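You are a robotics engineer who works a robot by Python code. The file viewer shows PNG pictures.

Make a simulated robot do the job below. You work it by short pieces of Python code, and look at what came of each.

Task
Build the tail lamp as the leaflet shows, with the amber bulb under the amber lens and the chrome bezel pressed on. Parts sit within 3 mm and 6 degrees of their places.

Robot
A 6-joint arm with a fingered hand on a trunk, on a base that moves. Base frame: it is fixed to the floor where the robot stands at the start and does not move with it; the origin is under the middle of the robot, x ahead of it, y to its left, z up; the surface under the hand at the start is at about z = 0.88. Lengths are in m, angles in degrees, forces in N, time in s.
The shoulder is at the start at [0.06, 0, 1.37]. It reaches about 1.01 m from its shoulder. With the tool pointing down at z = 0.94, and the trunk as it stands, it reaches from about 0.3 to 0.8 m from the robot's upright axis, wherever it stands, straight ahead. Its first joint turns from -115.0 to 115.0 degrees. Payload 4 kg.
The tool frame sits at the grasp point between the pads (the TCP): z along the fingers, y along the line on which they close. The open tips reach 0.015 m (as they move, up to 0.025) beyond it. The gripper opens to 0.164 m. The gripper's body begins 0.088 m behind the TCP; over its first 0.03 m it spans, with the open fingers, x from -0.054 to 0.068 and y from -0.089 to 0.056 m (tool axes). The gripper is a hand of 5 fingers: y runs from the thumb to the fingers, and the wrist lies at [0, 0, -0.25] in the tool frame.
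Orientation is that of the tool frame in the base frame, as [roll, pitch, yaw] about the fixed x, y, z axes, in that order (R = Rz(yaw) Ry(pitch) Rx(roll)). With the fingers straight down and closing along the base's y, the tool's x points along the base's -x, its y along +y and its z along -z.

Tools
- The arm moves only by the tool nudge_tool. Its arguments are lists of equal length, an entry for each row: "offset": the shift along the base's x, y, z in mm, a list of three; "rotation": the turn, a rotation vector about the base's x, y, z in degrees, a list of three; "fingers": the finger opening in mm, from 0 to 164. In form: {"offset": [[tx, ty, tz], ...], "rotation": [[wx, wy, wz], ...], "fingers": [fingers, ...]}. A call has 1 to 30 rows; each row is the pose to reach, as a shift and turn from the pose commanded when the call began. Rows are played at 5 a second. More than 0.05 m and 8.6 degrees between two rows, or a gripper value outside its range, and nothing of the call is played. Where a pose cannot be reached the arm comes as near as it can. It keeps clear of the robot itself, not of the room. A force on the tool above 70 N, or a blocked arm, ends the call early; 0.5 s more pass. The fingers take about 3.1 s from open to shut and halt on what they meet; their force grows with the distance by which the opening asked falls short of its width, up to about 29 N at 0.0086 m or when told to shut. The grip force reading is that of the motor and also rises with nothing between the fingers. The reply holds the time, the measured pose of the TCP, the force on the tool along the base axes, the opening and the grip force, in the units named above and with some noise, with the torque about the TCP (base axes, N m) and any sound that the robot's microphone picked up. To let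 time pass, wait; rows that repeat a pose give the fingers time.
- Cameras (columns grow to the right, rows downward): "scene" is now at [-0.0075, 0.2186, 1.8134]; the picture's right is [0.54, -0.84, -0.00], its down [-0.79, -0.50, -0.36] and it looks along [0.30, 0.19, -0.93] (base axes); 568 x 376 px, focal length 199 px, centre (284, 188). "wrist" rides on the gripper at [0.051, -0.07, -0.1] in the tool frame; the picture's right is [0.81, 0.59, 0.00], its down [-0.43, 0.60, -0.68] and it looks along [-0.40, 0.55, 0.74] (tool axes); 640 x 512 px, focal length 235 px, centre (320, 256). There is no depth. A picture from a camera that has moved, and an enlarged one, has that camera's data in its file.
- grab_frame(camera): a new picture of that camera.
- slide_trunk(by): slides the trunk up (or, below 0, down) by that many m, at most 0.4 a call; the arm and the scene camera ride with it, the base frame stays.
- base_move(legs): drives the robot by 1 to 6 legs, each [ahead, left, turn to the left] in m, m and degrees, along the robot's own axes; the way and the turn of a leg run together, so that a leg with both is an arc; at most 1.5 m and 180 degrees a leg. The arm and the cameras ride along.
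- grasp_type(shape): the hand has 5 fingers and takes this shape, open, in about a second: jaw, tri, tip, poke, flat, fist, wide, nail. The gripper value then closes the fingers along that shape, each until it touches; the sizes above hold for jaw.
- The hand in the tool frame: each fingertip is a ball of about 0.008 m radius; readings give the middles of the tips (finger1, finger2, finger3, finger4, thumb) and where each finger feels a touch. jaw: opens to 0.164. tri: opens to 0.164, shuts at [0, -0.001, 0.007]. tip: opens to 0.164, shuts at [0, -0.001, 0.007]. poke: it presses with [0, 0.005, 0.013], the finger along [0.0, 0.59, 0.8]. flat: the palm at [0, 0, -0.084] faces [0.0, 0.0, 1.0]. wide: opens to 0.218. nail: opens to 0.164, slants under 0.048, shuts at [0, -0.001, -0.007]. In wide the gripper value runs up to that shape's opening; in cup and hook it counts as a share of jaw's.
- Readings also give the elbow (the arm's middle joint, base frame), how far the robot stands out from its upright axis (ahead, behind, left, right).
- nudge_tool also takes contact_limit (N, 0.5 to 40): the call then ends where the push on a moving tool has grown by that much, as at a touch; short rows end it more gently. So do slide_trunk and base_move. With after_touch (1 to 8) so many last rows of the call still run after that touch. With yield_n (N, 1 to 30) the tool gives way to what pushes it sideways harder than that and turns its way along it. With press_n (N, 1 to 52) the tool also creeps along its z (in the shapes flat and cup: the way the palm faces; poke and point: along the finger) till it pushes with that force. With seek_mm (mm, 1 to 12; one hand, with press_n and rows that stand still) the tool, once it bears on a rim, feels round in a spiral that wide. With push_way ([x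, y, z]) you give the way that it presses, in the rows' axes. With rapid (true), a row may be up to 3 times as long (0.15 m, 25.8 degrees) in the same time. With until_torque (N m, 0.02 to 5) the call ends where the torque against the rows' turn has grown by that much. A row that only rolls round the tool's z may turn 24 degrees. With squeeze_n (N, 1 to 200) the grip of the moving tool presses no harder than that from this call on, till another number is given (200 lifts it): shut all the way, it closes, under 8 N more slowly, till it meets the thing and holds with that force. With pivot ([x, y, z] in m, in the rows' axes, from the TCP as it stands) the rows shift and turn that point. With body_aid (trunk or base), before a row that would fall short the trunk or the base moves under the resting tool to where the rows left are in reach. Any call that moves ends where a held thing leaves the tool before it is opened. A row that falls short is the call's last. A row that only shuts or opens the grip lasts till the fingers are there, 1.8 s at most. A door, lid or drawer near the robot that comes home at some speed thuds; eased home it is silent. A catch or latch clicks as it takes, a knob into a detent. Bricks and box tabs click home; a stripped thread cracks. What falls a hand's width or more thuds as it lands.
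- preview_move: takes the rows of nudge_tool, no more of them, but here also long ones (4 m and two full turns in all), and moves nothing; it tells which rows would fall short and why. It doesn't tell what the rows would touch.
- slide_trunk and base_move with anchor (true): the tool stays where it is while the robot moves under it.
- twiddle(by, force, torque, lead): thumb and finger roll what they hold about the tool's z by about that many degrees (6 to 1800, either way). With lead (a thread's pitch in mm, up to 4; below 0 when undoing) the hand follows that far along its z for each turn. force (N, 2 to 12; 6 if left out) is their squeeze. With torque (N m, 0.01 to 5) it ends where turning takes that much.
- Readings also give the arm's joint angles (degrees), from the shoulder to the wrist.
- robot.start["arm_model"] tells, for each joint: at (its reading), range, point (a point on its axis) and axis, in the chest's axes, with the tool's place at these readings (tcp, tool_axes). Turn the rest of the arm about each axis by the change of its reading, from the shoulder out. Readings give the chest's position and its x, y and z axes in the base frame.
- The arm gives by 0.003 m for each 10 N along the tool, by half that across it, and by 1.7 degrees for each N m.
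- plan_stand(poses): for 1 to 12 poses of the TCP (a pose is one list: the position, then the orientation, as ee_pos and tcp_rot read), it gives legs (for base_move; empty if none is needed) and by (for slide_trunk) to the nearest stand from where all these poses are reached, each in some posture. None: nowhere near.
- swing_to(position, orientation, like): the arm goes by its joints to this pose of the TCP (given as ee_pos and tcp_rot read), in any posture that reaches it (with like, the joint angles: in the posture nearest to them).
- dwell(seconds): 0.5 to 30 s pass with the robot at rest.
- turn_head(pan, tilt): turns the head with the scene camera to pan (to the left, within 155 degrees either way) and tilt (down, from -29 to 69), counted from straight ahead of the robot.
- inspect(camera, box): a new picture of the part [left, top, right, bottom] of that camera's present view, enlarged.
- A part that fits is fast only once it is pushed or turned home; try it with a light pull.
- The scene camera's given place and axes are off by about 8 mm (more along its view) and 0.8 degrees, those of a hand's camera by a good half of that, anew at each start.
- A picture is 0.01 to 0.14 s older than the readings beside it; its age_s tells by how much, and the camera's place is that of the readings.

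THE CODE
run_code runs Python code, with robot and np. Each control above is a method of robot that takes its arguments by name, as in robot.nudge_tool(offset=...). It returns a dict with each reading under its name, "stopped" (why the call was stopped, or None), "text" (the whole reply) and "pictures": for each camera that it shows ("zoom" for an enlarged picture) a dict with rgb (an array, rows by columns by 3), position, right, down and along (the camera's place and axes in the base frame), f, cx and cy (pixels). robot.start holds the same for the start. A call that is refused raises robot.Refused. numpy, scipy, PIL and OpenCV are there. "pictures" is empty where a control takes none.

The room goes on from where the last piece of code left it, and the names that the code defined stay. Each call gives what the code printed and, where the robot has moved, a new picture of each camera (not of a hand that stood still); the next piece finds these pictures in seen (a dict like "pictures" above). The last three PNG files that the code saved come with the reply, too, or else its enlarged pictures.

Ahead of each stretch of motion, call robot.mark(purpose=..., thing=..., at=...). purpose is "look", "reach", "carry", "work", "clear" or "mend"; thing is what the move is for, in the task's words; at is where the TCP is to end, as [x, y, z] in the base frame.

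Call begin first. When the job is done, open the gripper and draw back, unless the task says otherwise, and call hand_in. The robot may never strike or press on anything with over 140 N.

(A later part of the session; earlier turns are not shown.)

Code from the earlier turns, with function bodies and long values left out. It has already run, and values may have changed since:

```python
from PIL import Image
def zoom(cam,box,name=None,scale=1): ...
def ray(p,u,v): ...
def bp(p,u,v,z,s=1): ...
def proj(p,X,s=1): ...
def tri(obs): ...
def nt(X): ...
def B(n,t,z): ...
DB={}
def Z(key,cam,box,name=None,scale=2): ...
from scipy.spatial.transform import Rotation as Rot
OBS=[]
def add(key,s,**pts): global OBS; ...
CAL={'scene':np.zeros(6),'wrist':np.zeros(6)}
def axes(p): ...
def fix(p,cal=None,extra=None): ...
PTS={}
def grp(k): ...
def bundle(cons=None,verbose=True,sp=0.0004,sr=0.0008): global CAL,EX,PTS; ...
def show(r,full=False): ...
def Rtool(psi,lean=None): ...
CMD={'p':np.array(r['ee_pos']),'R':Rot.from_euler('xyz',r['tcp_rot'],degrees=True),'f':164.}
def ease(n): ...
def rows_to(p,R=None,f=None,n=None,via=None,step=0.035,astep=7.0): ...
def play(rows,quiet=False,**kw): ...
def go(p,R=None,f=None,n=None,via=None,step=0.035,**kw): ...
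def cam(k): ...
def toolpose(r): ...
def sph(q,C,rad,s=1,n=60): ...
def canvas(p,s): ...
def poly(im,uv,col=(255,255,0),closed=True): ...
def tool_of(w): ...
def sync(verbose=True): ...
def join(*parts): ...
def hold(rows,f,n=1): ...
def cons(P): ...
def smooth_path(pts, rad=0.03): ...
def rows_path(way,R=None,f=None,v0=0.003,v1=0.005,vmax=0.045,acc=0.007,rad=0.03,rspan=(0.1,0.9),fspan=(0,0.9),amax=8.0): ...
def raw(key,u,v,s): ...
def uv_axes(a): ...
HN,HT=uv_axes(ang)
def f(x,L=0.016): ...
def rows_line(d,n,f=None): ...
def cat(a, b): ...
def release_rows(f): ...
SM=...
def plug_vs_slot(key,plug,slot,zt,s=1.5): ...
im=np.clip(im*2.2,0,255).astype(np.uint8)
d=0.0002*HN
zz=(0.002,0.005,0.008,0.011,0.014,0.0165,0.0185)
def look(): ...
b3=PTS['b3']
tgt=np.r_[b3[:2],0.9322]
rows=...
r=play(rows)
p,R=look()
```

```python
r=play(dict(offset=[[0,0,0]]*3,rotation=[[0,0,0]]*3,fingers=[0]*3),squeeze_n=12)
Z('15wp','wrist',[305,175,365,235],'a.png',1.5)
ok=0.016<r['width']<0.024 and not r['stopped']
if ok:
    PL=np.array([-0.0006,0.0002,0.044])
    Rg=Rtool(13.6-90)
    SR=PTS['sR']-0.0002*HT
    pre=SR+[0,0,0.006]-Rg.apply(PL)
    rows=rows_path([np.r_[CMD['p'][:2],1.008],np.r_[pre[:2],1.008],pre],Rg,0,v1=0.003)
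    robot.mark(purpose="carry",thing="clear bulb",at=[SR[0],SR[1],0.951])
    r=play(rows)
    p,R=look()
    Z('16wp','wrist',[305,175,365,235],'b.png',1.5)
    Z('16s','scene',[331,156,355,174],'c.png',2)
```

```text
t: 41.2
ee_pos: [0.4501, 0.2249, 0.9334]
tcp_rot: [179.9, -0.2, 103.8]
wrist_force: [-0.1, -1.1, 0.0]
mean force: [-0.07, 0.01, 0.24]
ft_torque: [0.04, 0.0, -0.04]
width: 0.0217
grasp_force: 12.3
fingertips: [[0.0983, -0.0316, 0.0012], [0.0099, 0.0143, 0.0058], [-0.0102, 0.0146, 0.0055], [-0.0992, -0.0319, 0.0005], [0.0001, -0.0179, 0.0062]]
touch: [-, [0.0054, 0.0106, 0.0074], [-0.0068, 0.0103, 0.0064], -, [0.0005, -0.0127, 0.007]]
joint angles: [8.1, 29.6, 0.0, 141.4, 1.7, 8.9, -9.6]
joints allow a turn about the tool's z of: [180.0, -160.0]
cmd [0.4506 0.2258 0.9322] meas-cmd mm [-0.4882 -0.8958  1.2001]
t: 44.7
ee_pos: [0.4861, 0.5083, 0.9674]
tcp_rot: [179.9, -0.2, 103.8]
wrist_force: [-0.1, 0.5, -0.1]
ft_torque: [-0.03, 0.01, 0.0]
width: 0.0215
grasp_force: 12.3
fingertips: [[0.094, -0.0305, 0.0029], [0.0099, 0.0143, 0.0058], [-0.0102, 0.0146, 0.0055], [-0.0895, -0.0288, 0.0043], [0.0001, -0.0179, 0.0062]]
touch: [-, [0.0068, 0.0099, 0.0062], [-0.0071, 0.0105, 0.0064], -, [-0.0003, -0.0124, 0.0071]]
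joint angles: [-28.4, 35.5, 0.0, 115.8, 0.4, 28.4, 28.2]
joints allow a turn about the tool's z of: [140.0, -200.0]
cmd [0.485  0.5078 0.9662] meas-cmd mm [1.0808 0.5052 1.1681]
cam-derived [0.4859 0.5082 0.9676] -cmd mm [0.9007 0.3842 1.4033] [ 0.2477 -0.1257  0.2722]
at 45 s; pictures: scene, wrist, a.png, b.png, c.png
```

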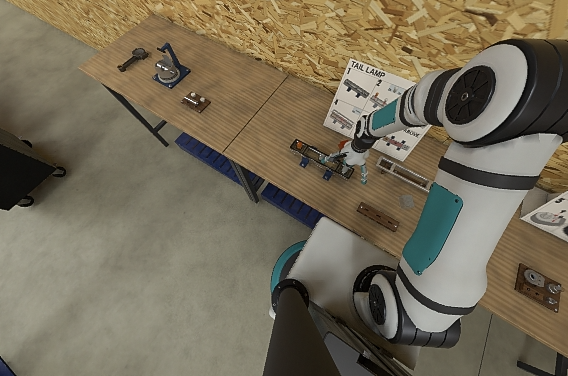

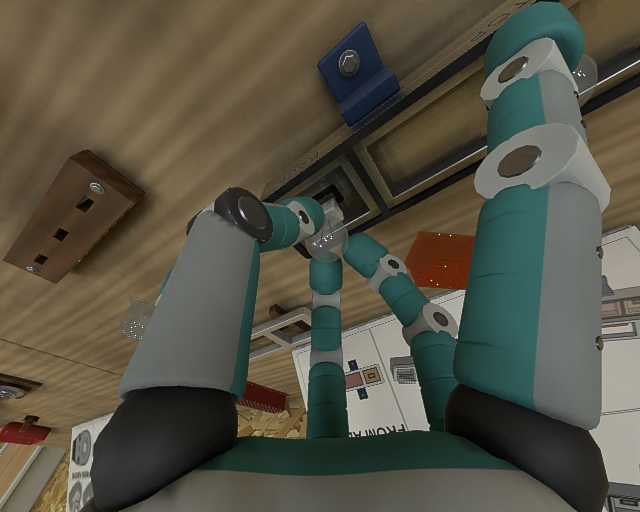

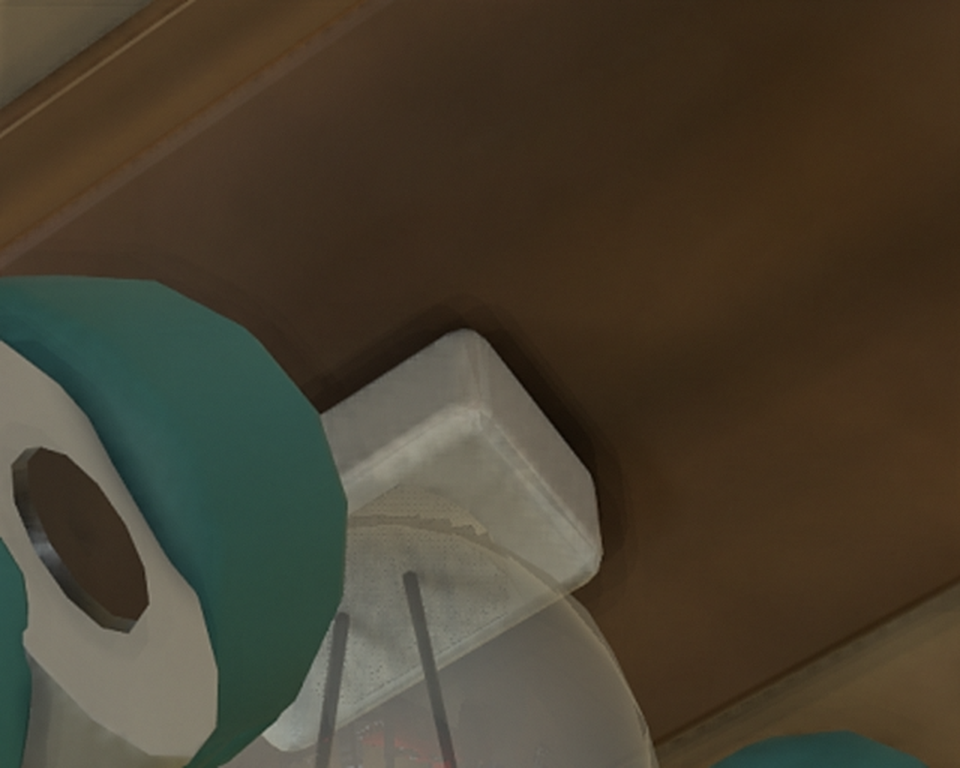

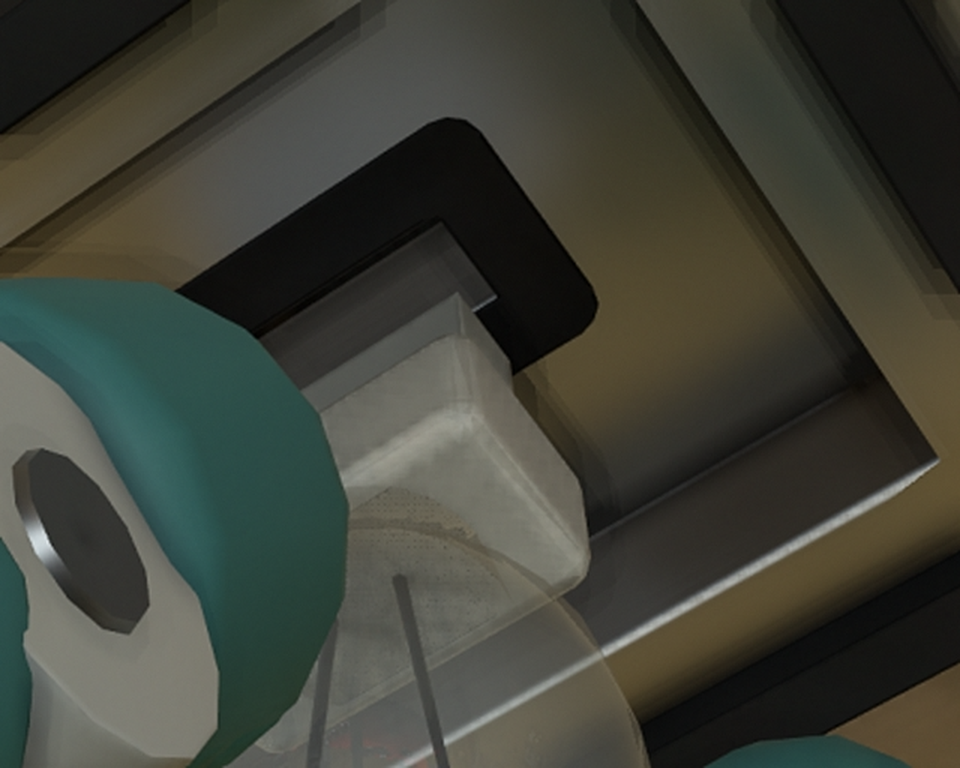

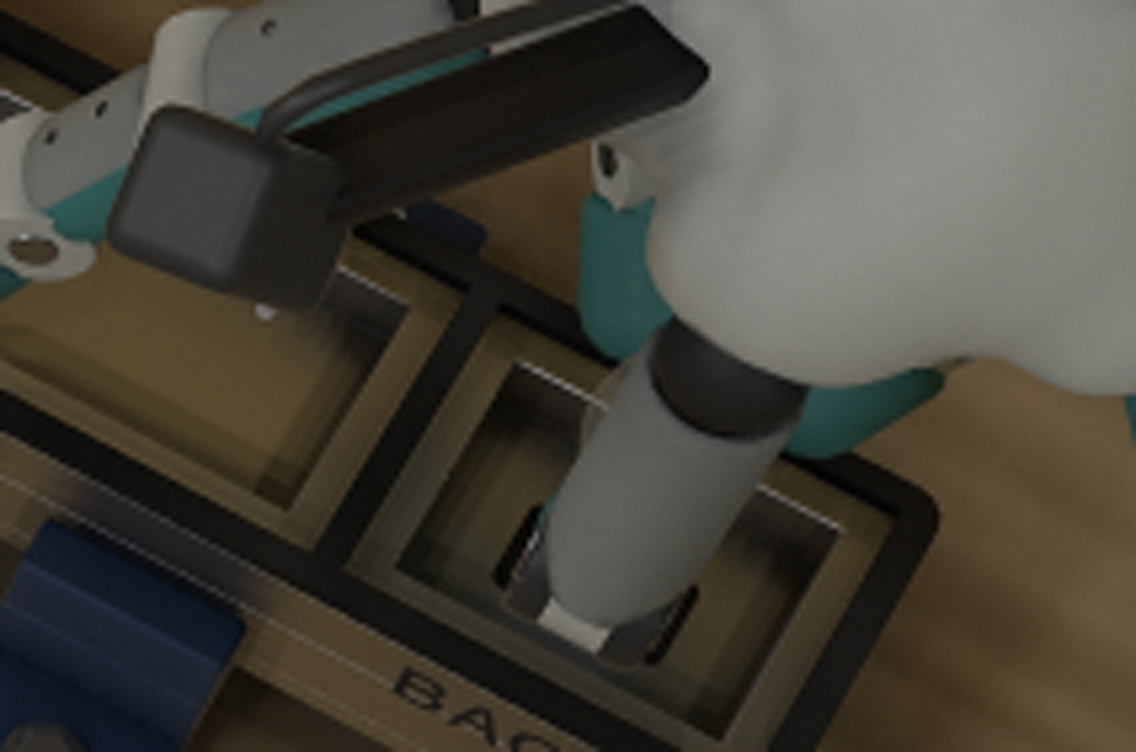

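```python
Z('16wa','wrist',[395,215,495,305])
e,a,b=plug_vs_slot('16wp',[(458,292),(511,359)],[(438,218),(497,295)],0.0443);print(e,(b-SR)*1000)
robot.mark(purpose="work",thing="clear bulb",at=[SR[0],SR[1],0.951])
d=(-e[0]*HN-(e[1]+0.1)*HT)/1000
zz=(0.0015,0.004,0.007,0.010,0.013,0.016,0.0185)
rows=dict(offset=[((d+[0,0,-z])*1000).tolist() for z in zz],rotation=[[0,0,0]]*len(zz),fingers=[0]*len(zz))
r=play(rows,contact_limit=6)
p,R=look()
Z('17wp','wrist',[295,180,375,270],'a.png',1.5)
if 'snap' in r['text']:
    r=play(dict(offset=[[0,0,2.0],[0,0,4.0]],rotation=[[0,0,0]]*2,fingers=[0]*2))
    p,R=look()
    Z('18wp','wrist',[295,180,375,270],'b.png',1.5)
Image.fromarray(canvas(DB['16wa'],1.5)).save('c.png')
```

```text
[0.4337 0.8908 7.1042] [ 0.7762 -0.0571 -0.0013]
t: 46.9
ee_pos: [0.4859, 0.5072, 0.9507]
tcp_rot: [179.9, -0.2, 103.8]
wrist_force: [-1.6, -1.0, 0.7]
ft_torque: [-0.02, 0.02, -0.02]
width: 0.0222
grasp_force: 11.9
fingertips: [[0.094, -0.0305, 0.0029], [0.0099, 0.0143, 0.0058], [-0.0102, 0.0146, 0.0055], [-0.0895, -0.0288, 0.0043], [0.0001, -0.0179, 0.0062]]
touch: [-, [0.0061, 0.01, 0.0071], [-0.006, 0.0102, 0.0077], -, [-0.0001, -0.0128, 0.0066]]
joint angles: [-28.3, 37.6, 0.0, 115.5, 0.4, 26.7, 28.1]
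joints allow a turn about the tool's z of: [140.0, -200.0]
heard: snap
stopped in row 7: the force on the tool changed by as much as was asked; the commanded pose now lies on the row's line, as far along as the tool got
cmd [0.4859 0.5072 0.9507] meas-cmd mm [0. 0. 0.]
cam-derived [0.4849 0.5062 0.9512] -cmd mm [-0.9658 -1.023   0.5187] [ 0.2184 -0.0311  0.2362]
t: 47.6
ee_pos: [0.4858, 0.5063, 0.9528]
tcp_rot: [179.9, -0.2, 103.8]
wrist_force: [-0.9, 0.6, -6.5]
ft_torque: [0.0, 0.01, 0.02]
width: 0.0215
grasp_force: 11.9
fingertips: [[0.094, -0.0305, 0.0029], [0.0099, 0.0143, 0.0058], [-0.0095, 0.0141, 0.0051], [-0.0895, -0.0288, 0.0043], [0.0001, -0.0179, 0.0062]]
touch: [-, [0.0075, 0.009, 0.0064], [-0.0046, 0.011, 0.0073], -, [0.0008, -0.012, 0.0065]]
joint angles: [-28.2, 37.2, 0.0, 115.7, 0.5, 26.9, 28.0]
joints allow a turn about the tool's z of: [140.0, -200.0]
cmd [0.4859 0.5072 0.9547] meas-cmd mm [-0.1 -0.9 -1.9]
cam-derived [0.4852 0.5051 0.9542] -cmd mm [-0.7336 -2.1389 -0.5107] [0.2351 0.0544 0.2042]
at 48 s; pictures: scene, wrist, a.png, b.png, c.png
```

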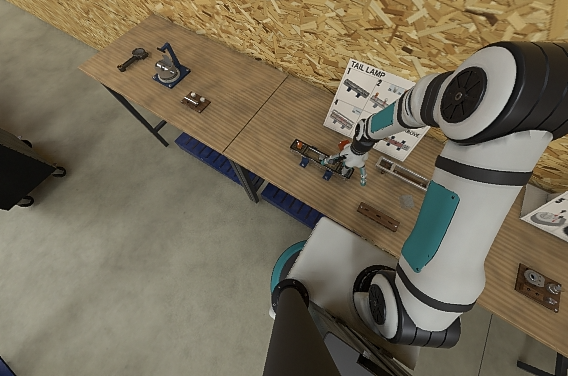

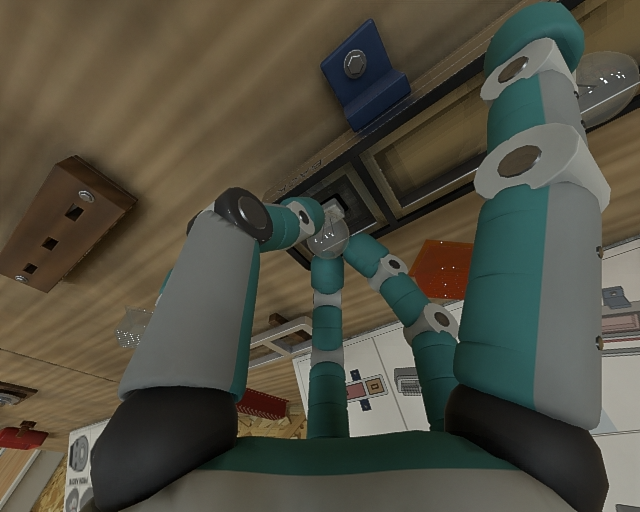

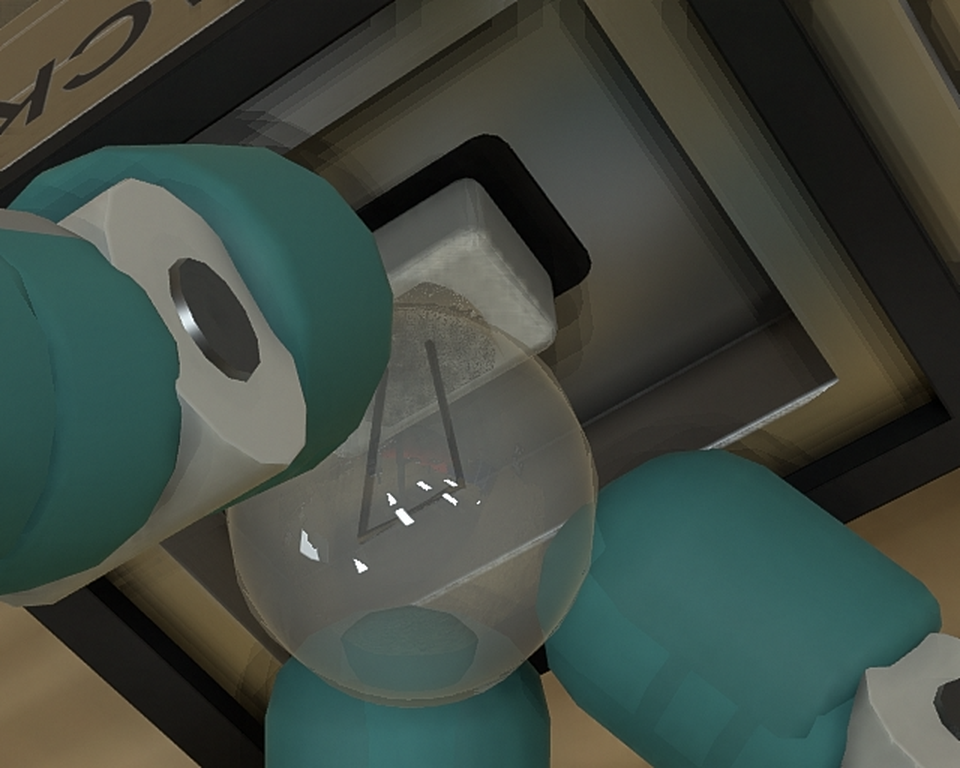

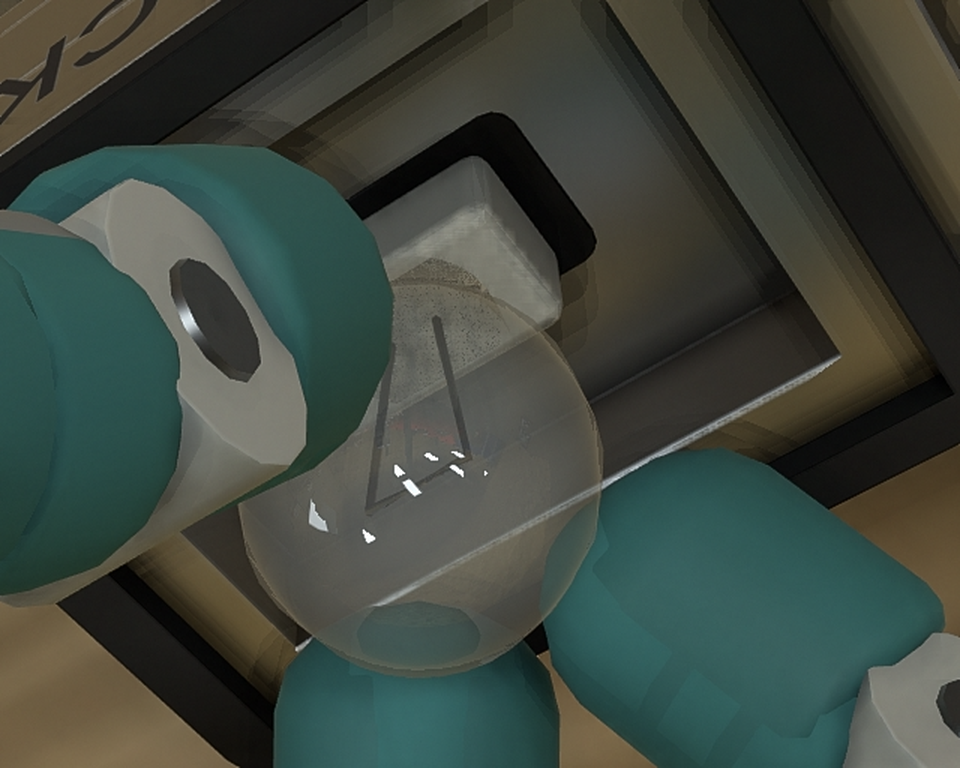

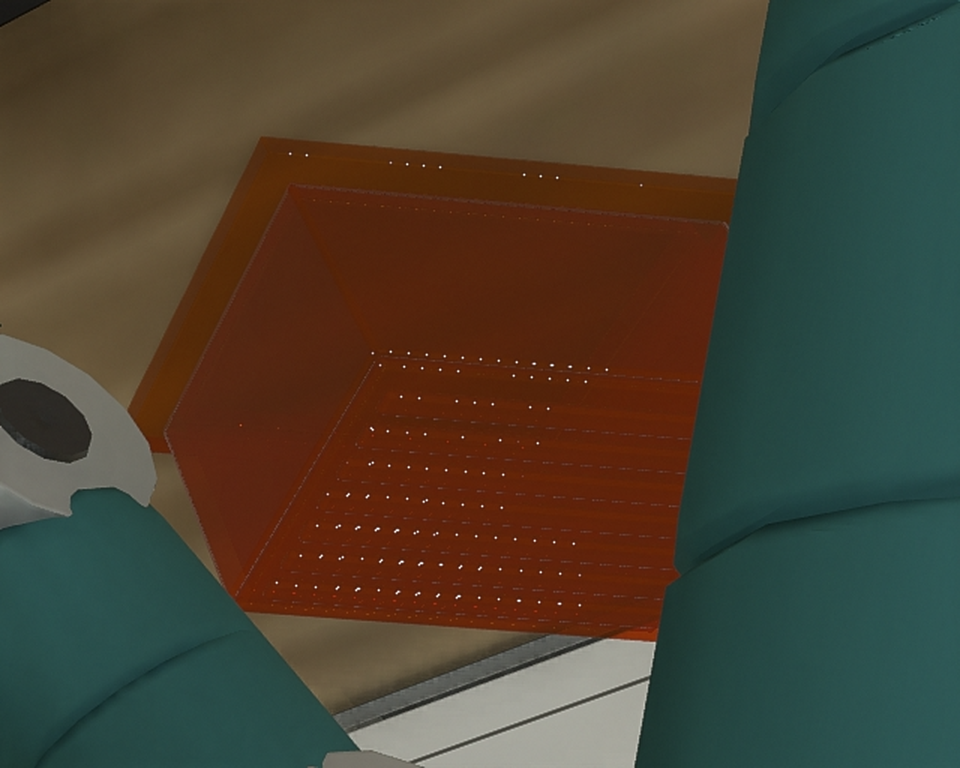

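```python
add('16wa',1.5,AfN=(261,137),AtN=(374,362))
add('16wp',1.5,cRfl=(939,461))
add('17wp',1.5,cRfl=(838,380))
add('9s',2,AfL=(781,156),AfN=(848,303),AfR=(982,266),AtF=(931,81),AtL=(819,109),sM=(537,366),sR=(868,541),boltNL=(279,437),boltNR=(619,621))
add('5wr',1.75,boltNR=(566,223),cRfr=(388,696))
OBS=[o for o in OBS if not(o[0]=='5wr' and o[1]=='cRfr')]
add('5wr',1.75,cRnr=(388,696))
add('1h',2,cRnr=(926,611),cLnl=(127,188),cLnr=(263,260))
SD=bundle(cons,verbose=False,sp=0.0007,sr=0.001)
print(CAL)
for n in sorted(PTS):
    if n[0] in 'ACRcs': print(n,PTS[n],np.round([(PTS[n]-PTS['sM'])@HN*1000,(PTS[n]-PTS['sM'])@HT*1000],1))
def rect(c,a,L,W,z):
    e1,e2=uv_axes(a);c=np.r_[c[:2],z]
    return np.array([c+e1*sx*L/2+e2*sy*W/2 for sx,sy in ((1,1),(1,-1),(-1,-1),(-1,1))])
HA=np.degrees(np.arctan2(*(PTS['sL']-PTS['sR'])[[1,0]]));print(HA)
HC=(PTS['sL']+PTS['sM']+PTS['sR'])/3
def draw_housing(key,s,zg=0.9305,zl=0.9273,Ls=0.0605,W=0.049,fn='a.png',gain=1.6):
    q=cam(key);im=np.clip(canvas(q,s)*gain,0,255).astype(np.uint8)
    for t,L in ((0.1158,Ls),(0,0.161),(-0.1158,Ls)):
        c=HC+uv_axes(HA)[0]*t
        poly(im,proj(q,rect(c,HA,L,W,zg),s),(255,255,0));poly(im,proj(q,rect(c,HA,L,W,zl),s),(0,255,255))
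    Image.fromarray(im).save(fn)
draw_housing('5wb',1.75,fn='a.png');draw_housing('1wh',1.75,fn='b.png');draw_housing('1h',2,fn='c.png')
```

```text
{'scene': array([-0.009 , -0.0089,  0.0194,  0.0035, -0.0068,  0.0119]), 'wrist': array([-0.0033, -0.0003,  0.006 , -0.0016, -0.0025, -0.0046])}
AfL [0.5968 0.626  0.8805] [136.1 -26.6]
AfN [0.5686 0.5732 0.8808] [ 96.3 -71.3]
AfR [0.6109 0.5507 0.8812] [ 132.1 -103.1]
AtF [0.6332 0.6018 0.9123] [165.9 -58.7]
AtL [0.5985 0.6205 0.9123] [136.5 -32.3]
AtN [0.5744 0.5743 0.9126] [102.2 -71.6]
AtR [0.6089 0.5561 0.9121] [131.5 -97.4]
CfL [0.5799 0.2681 0.8814] [  35.5 -370.5]
CfN [0.5384 0.2249 0.8811] [ -15.  -402.7]
CfR [0.5729 0.1922 0.8819] [  10.8 -442.6]
CtF [0.608  0.2353 0.9116] [  55.1 -409. ]
CtL [0.5792 0.2621 0.9122] [  33.4 -376.2]
CtN [0.5441 0.2254 0.9116] [  -9.3 -403.6]
CtR [0.5723 0.1982 0.9121] [  11.7 -436.6]
RfFL [0.9442 0.2401 0.88  ] [ 382.9 -483.5]
RfNL [0.7947 0.1812 0.8802] [ 223.8 -505.5]
RfNR [0.8118 0.1366 0.8816] [ 230.  -552.8]
RtFL [0.9404 0.2342 0.9114] [ 377.9 -488.3]
RtFR [0.9545 0.1985 0.9122] [ 383.2 -526.3]
cLfl [0.4437 0.7609 0.9272] [ 19.1 140.6]
cLfr [0.4555 0.7131 0.9272] [19.3 91.3]
cLnl [0.4067 0.7517 0.9272] [-19.  140.3]
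cLnr [0.4183 0.7032 0.9271] [-19.2  90.4]
cMfl [0.4592 0.6981 0.9272] [19.4 75.9]
cMfr [0.4939 0.5525 0.9275] [ 18.8 -73.8]
cRfl [0.4981 0.5354 0.9272] [ 18.9 -91.5]
cRfr [0.5101 0.4873 0.9271] [  19.3 -141. ]
cRnr [0.4727 0.4781 0.9272] [ -19.3 -141.1]
sL [0.4308 0.7323 0.9162] [ -0.2 115.8]
sM [0.4582 0.6198 0.9162] [0. 0.]
sR [0.4853 0.5074 0.9161] [  -0.1 -115.7]
103.63838151838446
at 48 s; pictures: a.png, b.png, c.png
```

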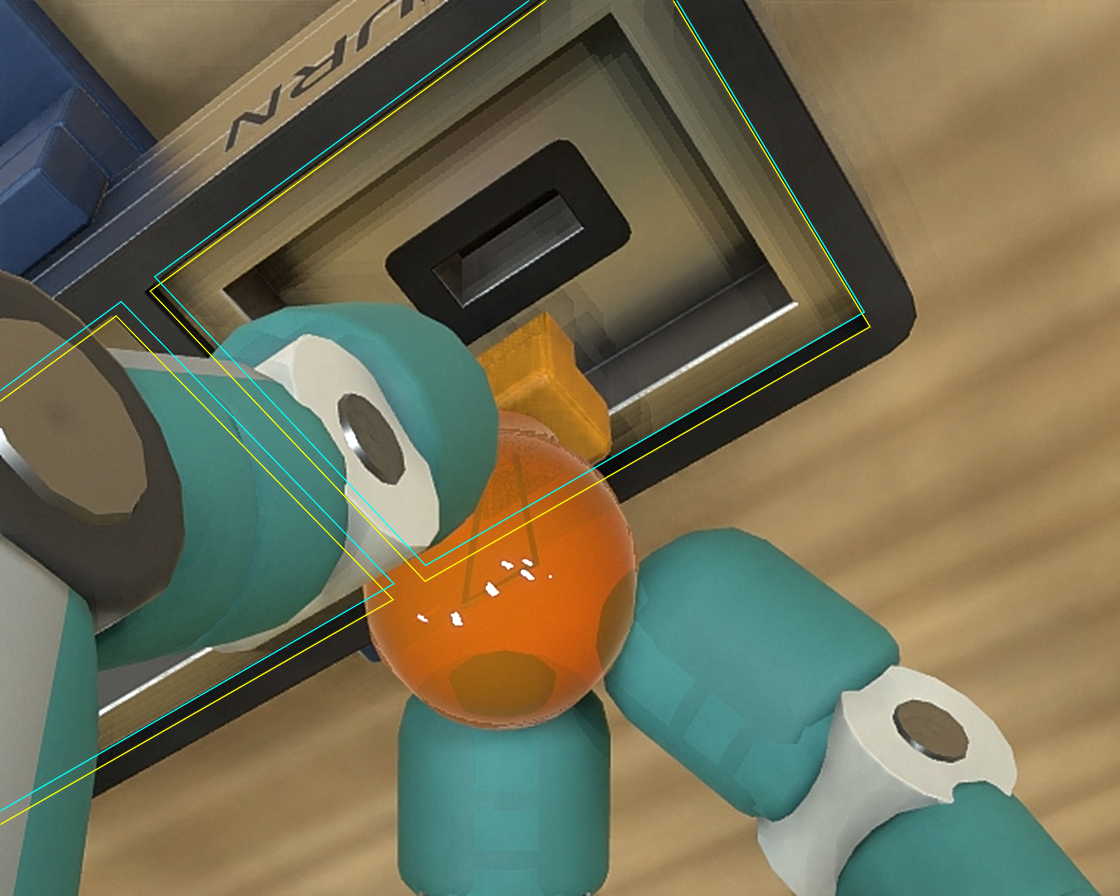

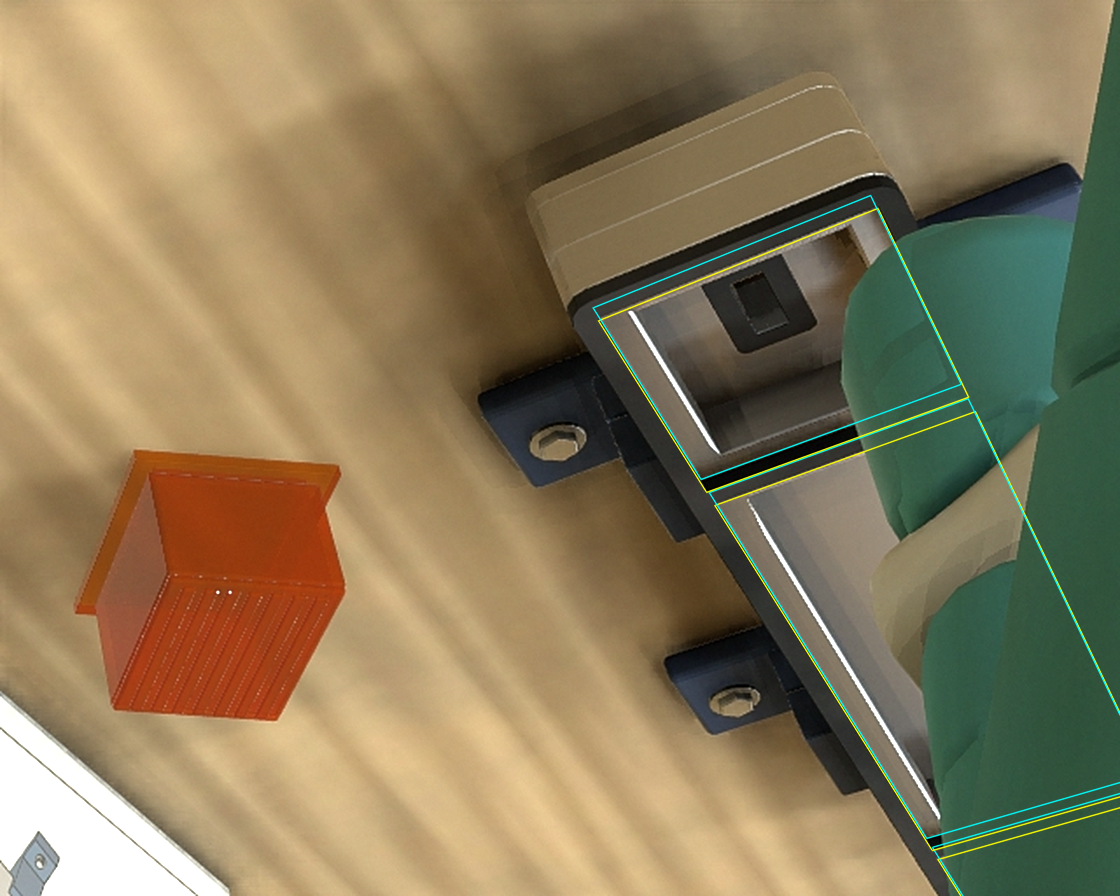

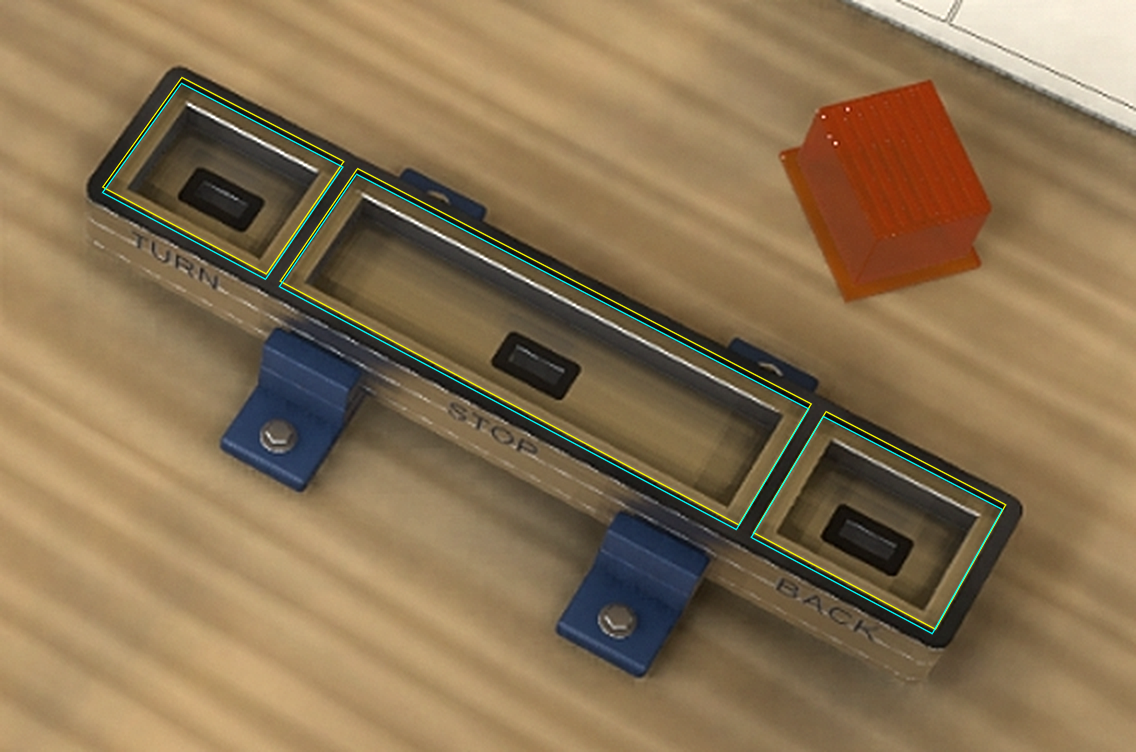

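```python
CMD['p']=CMD['p']+np.array([-0.6,-0.6,0.2])/1000
AC=np.array([0.6038,0.5883,0.881]);AA=62.0
Ra=Rtool(AA-180)
gA=np.r_[(AC+Ra.apply([0,0.0028,0]))[:2],0.9085]
robot.mark(purpose="clear",thing="clear bulb",at=list(CMD['p']+[0,0,0.04]))
r=play(release_rows(41),quiet=True);print(r['width'],r['wrist_force'],r['stopped'])
robot.mark(purpose="reach",thing="amber lens",at=list(gA))
rows=rows_path([np.r_[CMD['p'][:2],1.0],np.r_[gA[:2],0.99]],Ra,110,v0=0.006,v1=0.008,acc=0.008,rad=0.025,rspan=(0.15,1.0),fspan=(0.2,1))
print(len(rows['offset']),robot.preview_move(**rows)['text'])
r=play(rows)
r=show(robot.grasp_type(shape="jaw"));CMD['f']=164.
p,R=look()
Z('19wa','wrist',[260,120,400,260],'a.png',1.75)
Z('19s','scene',[286,124,366,186],'b.png',2)
```

```text
0.0428 [0.7, 0.7, -0.4] None
12 every row is in reach
fingertips at the last pose, as now bent (base frame): [[0.627, 0.703, 1.0], [0.635, 0.591, 0.984], [0.619, 0.562, 0.984], [0.521, 0.505, 1.0], [0.581, 0.6, 0.984]]
t: 52.9
ee_pos: [0.6069, 0.5878, 0.9896]
tcp_rot: [180.0, -0.2, 62.3]
wrist_force: [0.2, -0.1, 0.1]
ft_torque: [-0.01, 0.01, -0.03]
width: 0.1003
grasp_force: 0.1
fingertips: [[0.1132, -0.037, -0.0106], [0.0338, 0.0477, 0.0067], [-0.0342, 0.0466, 0.0054], [-0.1123, -0.037, -0.01], [0.0003, -0.0592, 0.0066]]
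joint angles: [-26.3, 48.3, 0.0, 85.9, 0.2, 45.6, 68.0]
joints allow a turn about the tool's z of: [100.0, -240.0]
cmd [0.6063 0.587  0.99  ] meas-cmd mm [ 0.628  0.815 -0.4  ]
t: 53.9
ee_pos: [0.607, 0.5879, 0.9898]
tcp_rot: [180.0, -0.3, 62.3]
wrist_force: [-0.3, 0.6, 0.3]
ft_torque: [-0.05, 0.03, 0.01]
width: 0.16
grasp_force: 0.0
fingertips: [[0.0866, -0.0292, 0.0065], [0.0516, 0.0723, 0.0063], [-0.0521, 0.0723, 0.0067], [-0.0871, -0.0287, 0.0059], [0.0004, -0.089, 0.0071]]
joint angles: [-26.3, 48.2, 0.0, 85.9, 0.2, 45.5, 67.9]
cam-derived [0.6061 0.5882 0.9896] -cmd mm [-0.1492  1.222  -0.404 ] [ 0.2529 -0.2076  0.2785]
at 54 s; pictures: scene, wrist, a.png, b.png
```

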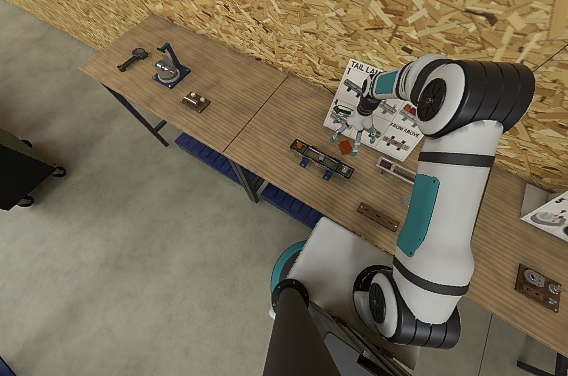

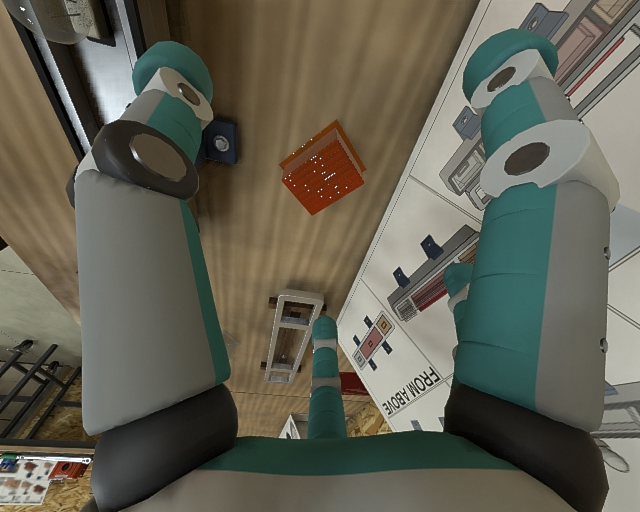

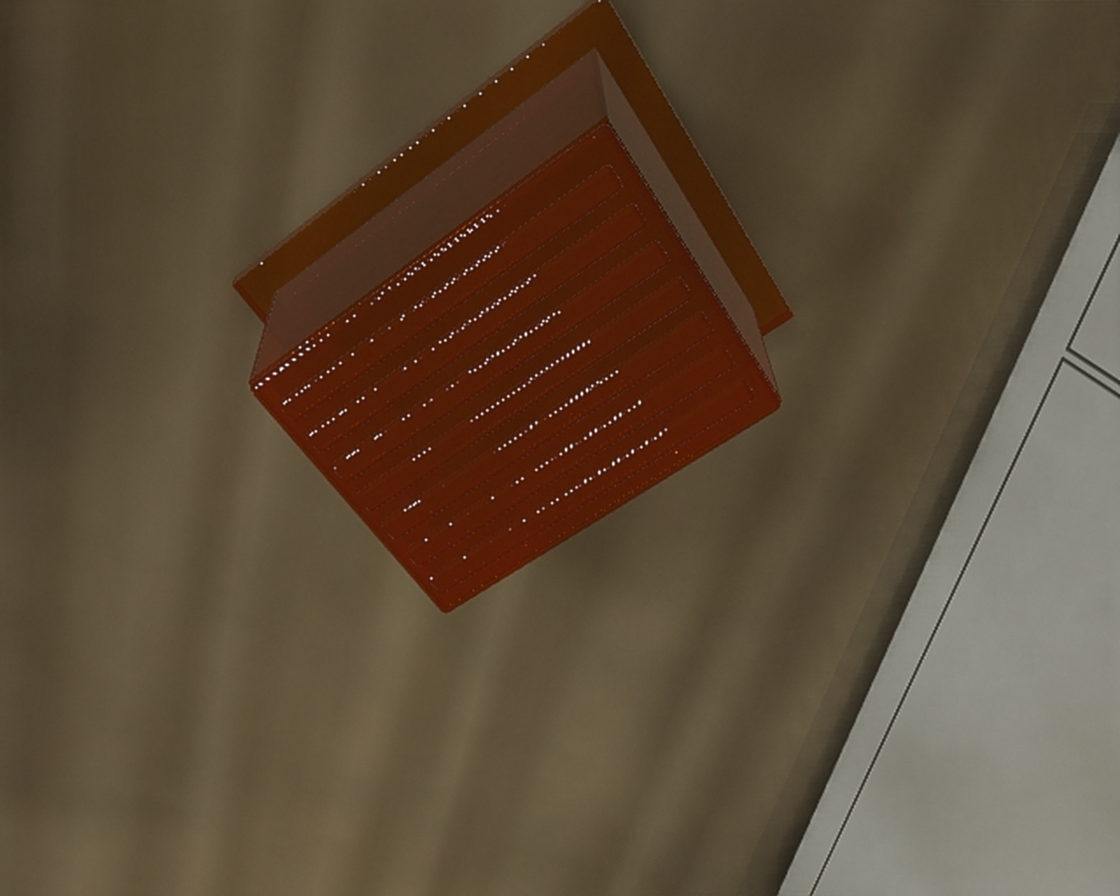

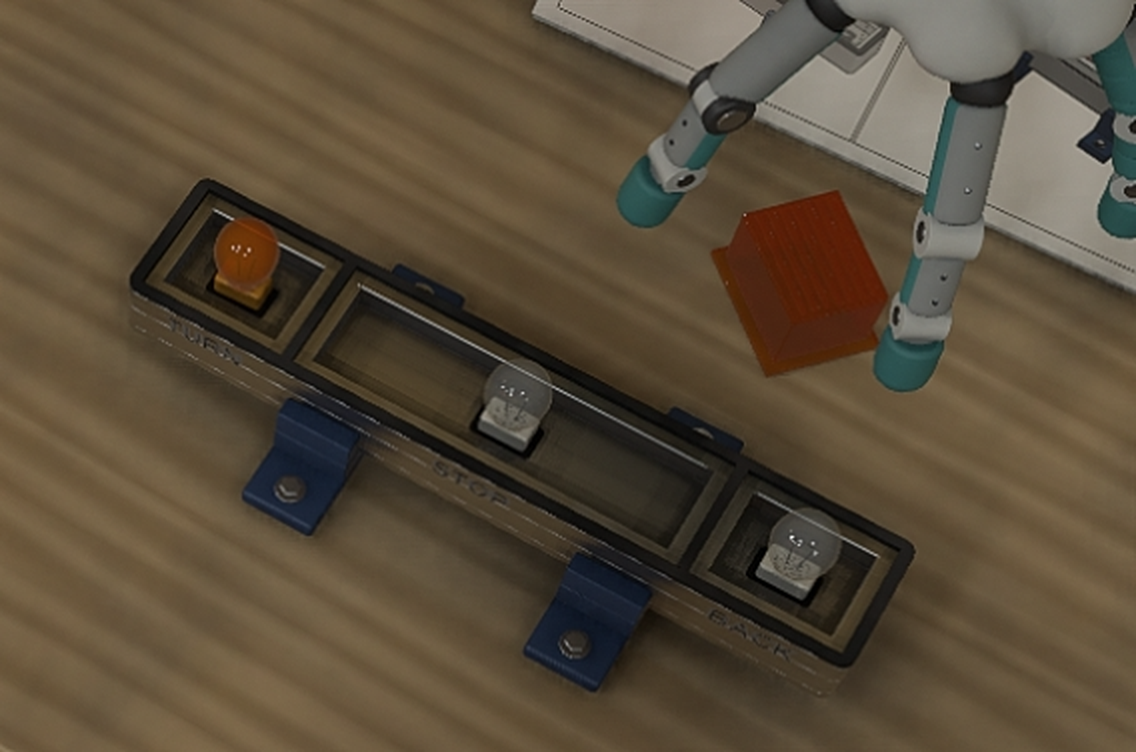

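```python
def lens_pts(c,a,L=0.0598,z0=0.881,W=0.0478,h=0.0313,inset=0.004):
    # order: (+,+),(+,-),(-,-),(-,+) in (long, left of long)
    return rect(c,a,L,W,z0),rect(c,a,L-2*inset,W-2*inset,z0+h)
q=cam('19wa')
fl,tp=lens_pts(AC,AA)
print(proj(q,fl,1.75),proj(q,tp,1.75))
c=np.array([bp(q,u,v,0.9123,1.75) for u,v in ((607,122),(781,404),(445,613),(249,384))]);print(c,c.mean(0))
e=(c[0]-c[3])+(c[1]-c[2]);print(np.degrees(np.arctan2(e[1],e[0])),np.linalg.norm(e)/2,np.linalg.norm(c[0]-c[1]))
add('19wa',1.75,AtL=(607,122),AtF=(781,404),AtR=(445,613),AtN=(249,384),AfN=(233,281))
```

```text
[[595.2214  -3.7741]
 [784.562  314.6727]
 [438.5417 538.5102]
 [226.506  285.5772]] [[598.573  127.1225]
 [776.1663 410.8604]
 [437.8407 620.6338]
 [239.454  393.9656]]
[[0.5989 0.6214 0.9123]
 [0.6336 0.6028 0.9123]
 [0.6096 0.5576 0.9123]
 [0.5747 0.5765 0.9123]] [0.6042 0.5896 0.9123]
61.814320015418915 0.05110399437270176 0.03926245314162254
at 54 s; pictures: none, as the robot has not moved
```

```python
Ra=Rtool(AA-180-0.3)
gA=np.r_[(AC+Ra.apply([0,0.0028,0]))[:2],0.9088]
rows=rows_path([gA],Ra,72,v0=0.005,v1=0.003,acc=0.004,vmax=0.014,fspan=(0,0.8),rspan=(0,1))
print(len(rows['offset']))
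rows=join(rows,hold(rows,0,2))
r=play(rows,squeeze_n=10)
p,R=look()
Z('20wa','wrist',[255,160,415,300],'a.png',1.75)
Z('20s','scene',[322,124,366,162],'b.png',2)
```

```text
9
t: 56.4
ee_pos: [0.6065, 0.5866, 0.9078]
tcp_rot: [-180.0, 0.0, 61.7]
wrist_force: [0.3, -0.3, -0.1]
ft_torque: [0.0, -0.01, 0.01]
width: 0.0687
grasp_force: 10.3
fingertips: [[0.0312, -0.0052, 0.0043], [0.0168, 0.0241, 0.003], [-0.0165, 0.0238, 0.0037], [-0.0271, -0.0095, 0.003], [0.0004, -0.0466, 0.0061]]
touch: [[0.0284, -0.0097, 0.0039], -, -, -, [0.0026, -0.0417, 0.0055]]
joint angles: [-26.3, 57.5, 0.0, 82.8, 0.2, 39.5, 68.4]
joints allow a turn about the tool's z of: [100.0, -240.0]
stopped in row 9: the held thing left the tool; the commanded pose is now the measured one
cmd [0.6065 0.5866 0.9078] meas-cmd mm [0. 0. 0.]
cam-derived [0.6061 0.5868 0.909 ] -cmd mm [-0.4012  0.1729  1.1995] [ 0.0795 -0.0124 -0.0692]
at 56 s; pictures: scene, wrist, a.png, b.png
```

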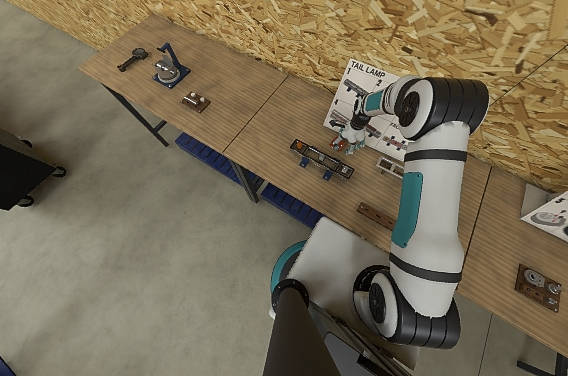

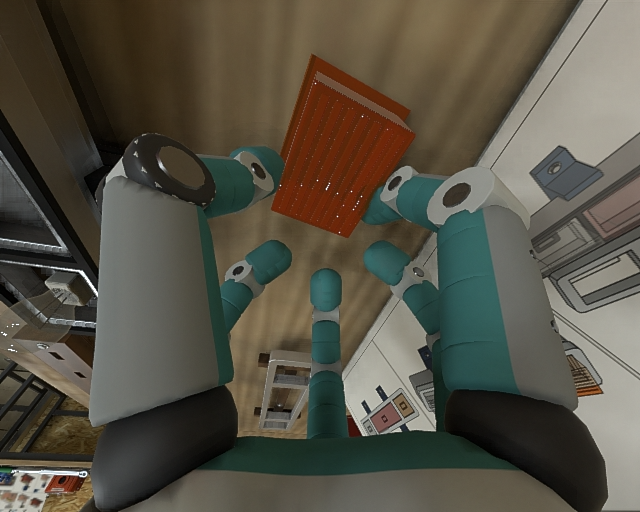

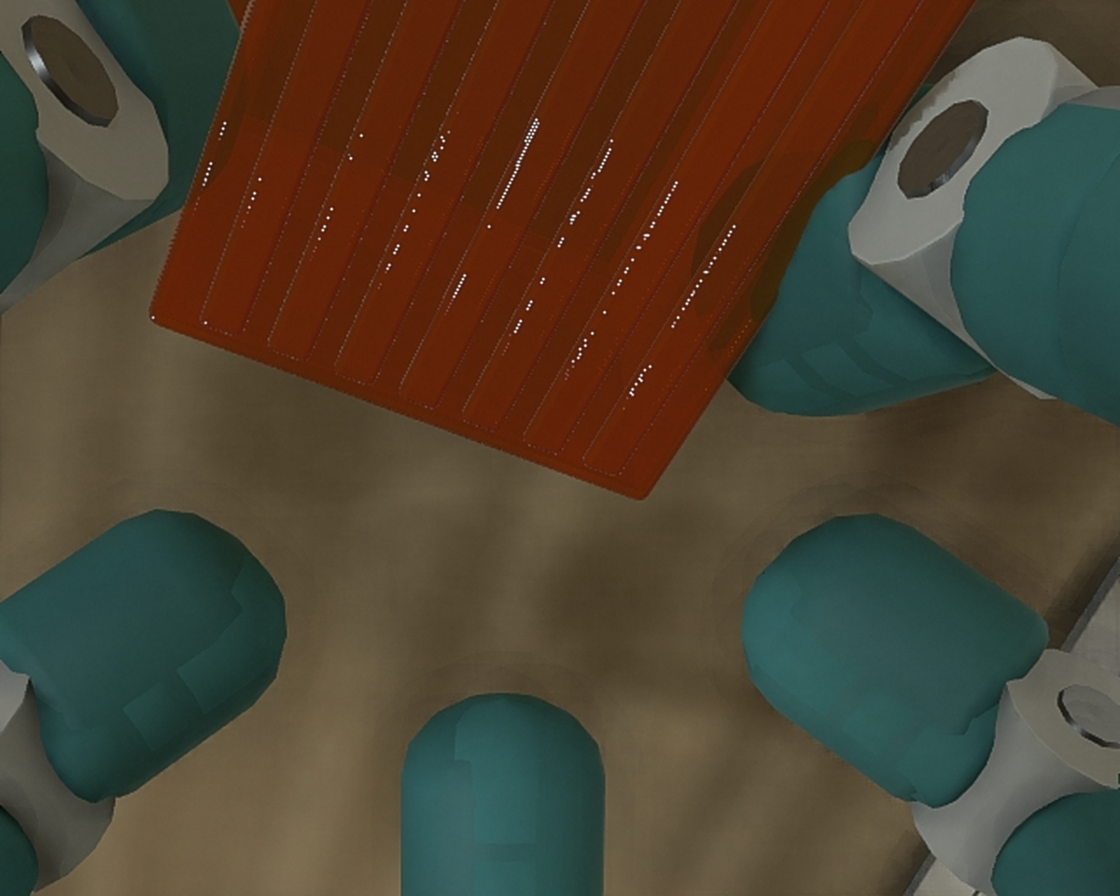

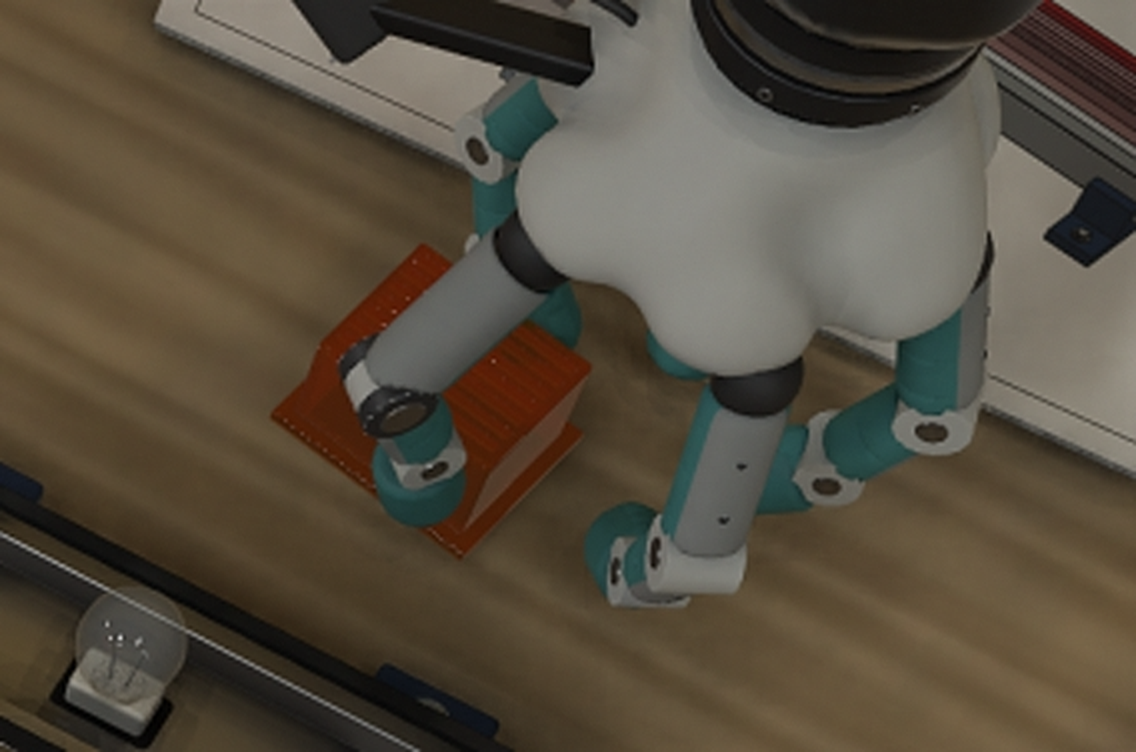

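```python
print(r['text'])
Z('20wb','wrist',[250,45,430,245],'a.png',1.75)
q=cam('20s')
c=np.array([bp(q,u,v,0.882,2) for u,v in ((271,414),(461,558),(583,433))]);print(c,(c[0]+c[2])/2,np.linalg.norm(c[0]-c[1]),np.linalg.norm(c[2]-c[1]),np.degrees(np.arctan2(*(c[0]-c[1])[[1,0]])))
c=np.array([bp(q,u,v,0.9123,2) for u,v in ((321,343),(423,243),(592,368))]);print(c,(c[0]+c[2])/2,np.linalg.norm(c[0]-c[1]),np.linalg.norm(c[2]-c[1]),np.degrees(np.arctan2(*(c[1]-c[2])[[1,0]])))
```

```text
t: 56.4
ee_pos: [0.6065, 0.5866, 0.9078]
tcp_rot: [-180.0, 0.0, 61.7]
wrist_force: [0.3, -0.3, -0.1]
ft_torque: [0.0, -0.01, 0.01]
width: 0.0687
grasp_force: 10.3
shape: jaw
fingertips: [[0.0312, -0.0052, 0.0043], [0.0168, 0.0241, 0.003], [-0.0165, 0.0238, 0.0037], [-0.0271, -0.0095, 0.003], [0.0004, -0.0466, 0.0061]]
touch: [[0.0284, -0.0097, 0.0039], -, -, -, [0.0026, -0.0417, 0.0055]]
joint angles: [-26.3, 57.5, 0.0, 82.8, 0.2, 39.5, 68.4]
elbow: [0.3846, 0.3986, 1.4462]
joints allow a turn about the tool's z of: [100.0, -240.0]
trunk travel left (down, up): [-0.818, 0.172]
robot x, y, heading: [0.0843, 0.1758, 13.9]
stands out: [0.681, 0.343, 0.387, 0.308]
chest position: [0.0857, 0.1803, 1.2901]
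chest axes: [[0.9705, 0.2413, -0.0019], [-0.2413, 0.9705, -0.002], [0.0014, 0.0025, 1.0]]
head pan, tilt: [32.5, 68.8]
stopped in row 9: the held thing left the tool; the commanded pose is now the measured one
[[0.5648 0.6558 0.882 ]
 [0.5667 0.5962 0.882 ]
 [0.6156 0.5983 0.882 ]] [0.5902 0.6271 0.882 ] 0.059694600461024795 0.04889536870495063 91.8911197947312
[[0.569  0.6517 0.9123]
 [0.6085 0.6532 0.9123]
 [0.61   0.6016 0.9123]] [0.5895 0.6266 0.9123] 0.039493814270685865 0.051713302301947185 91.65235448073686
at 56 s; pictures: a.png
```

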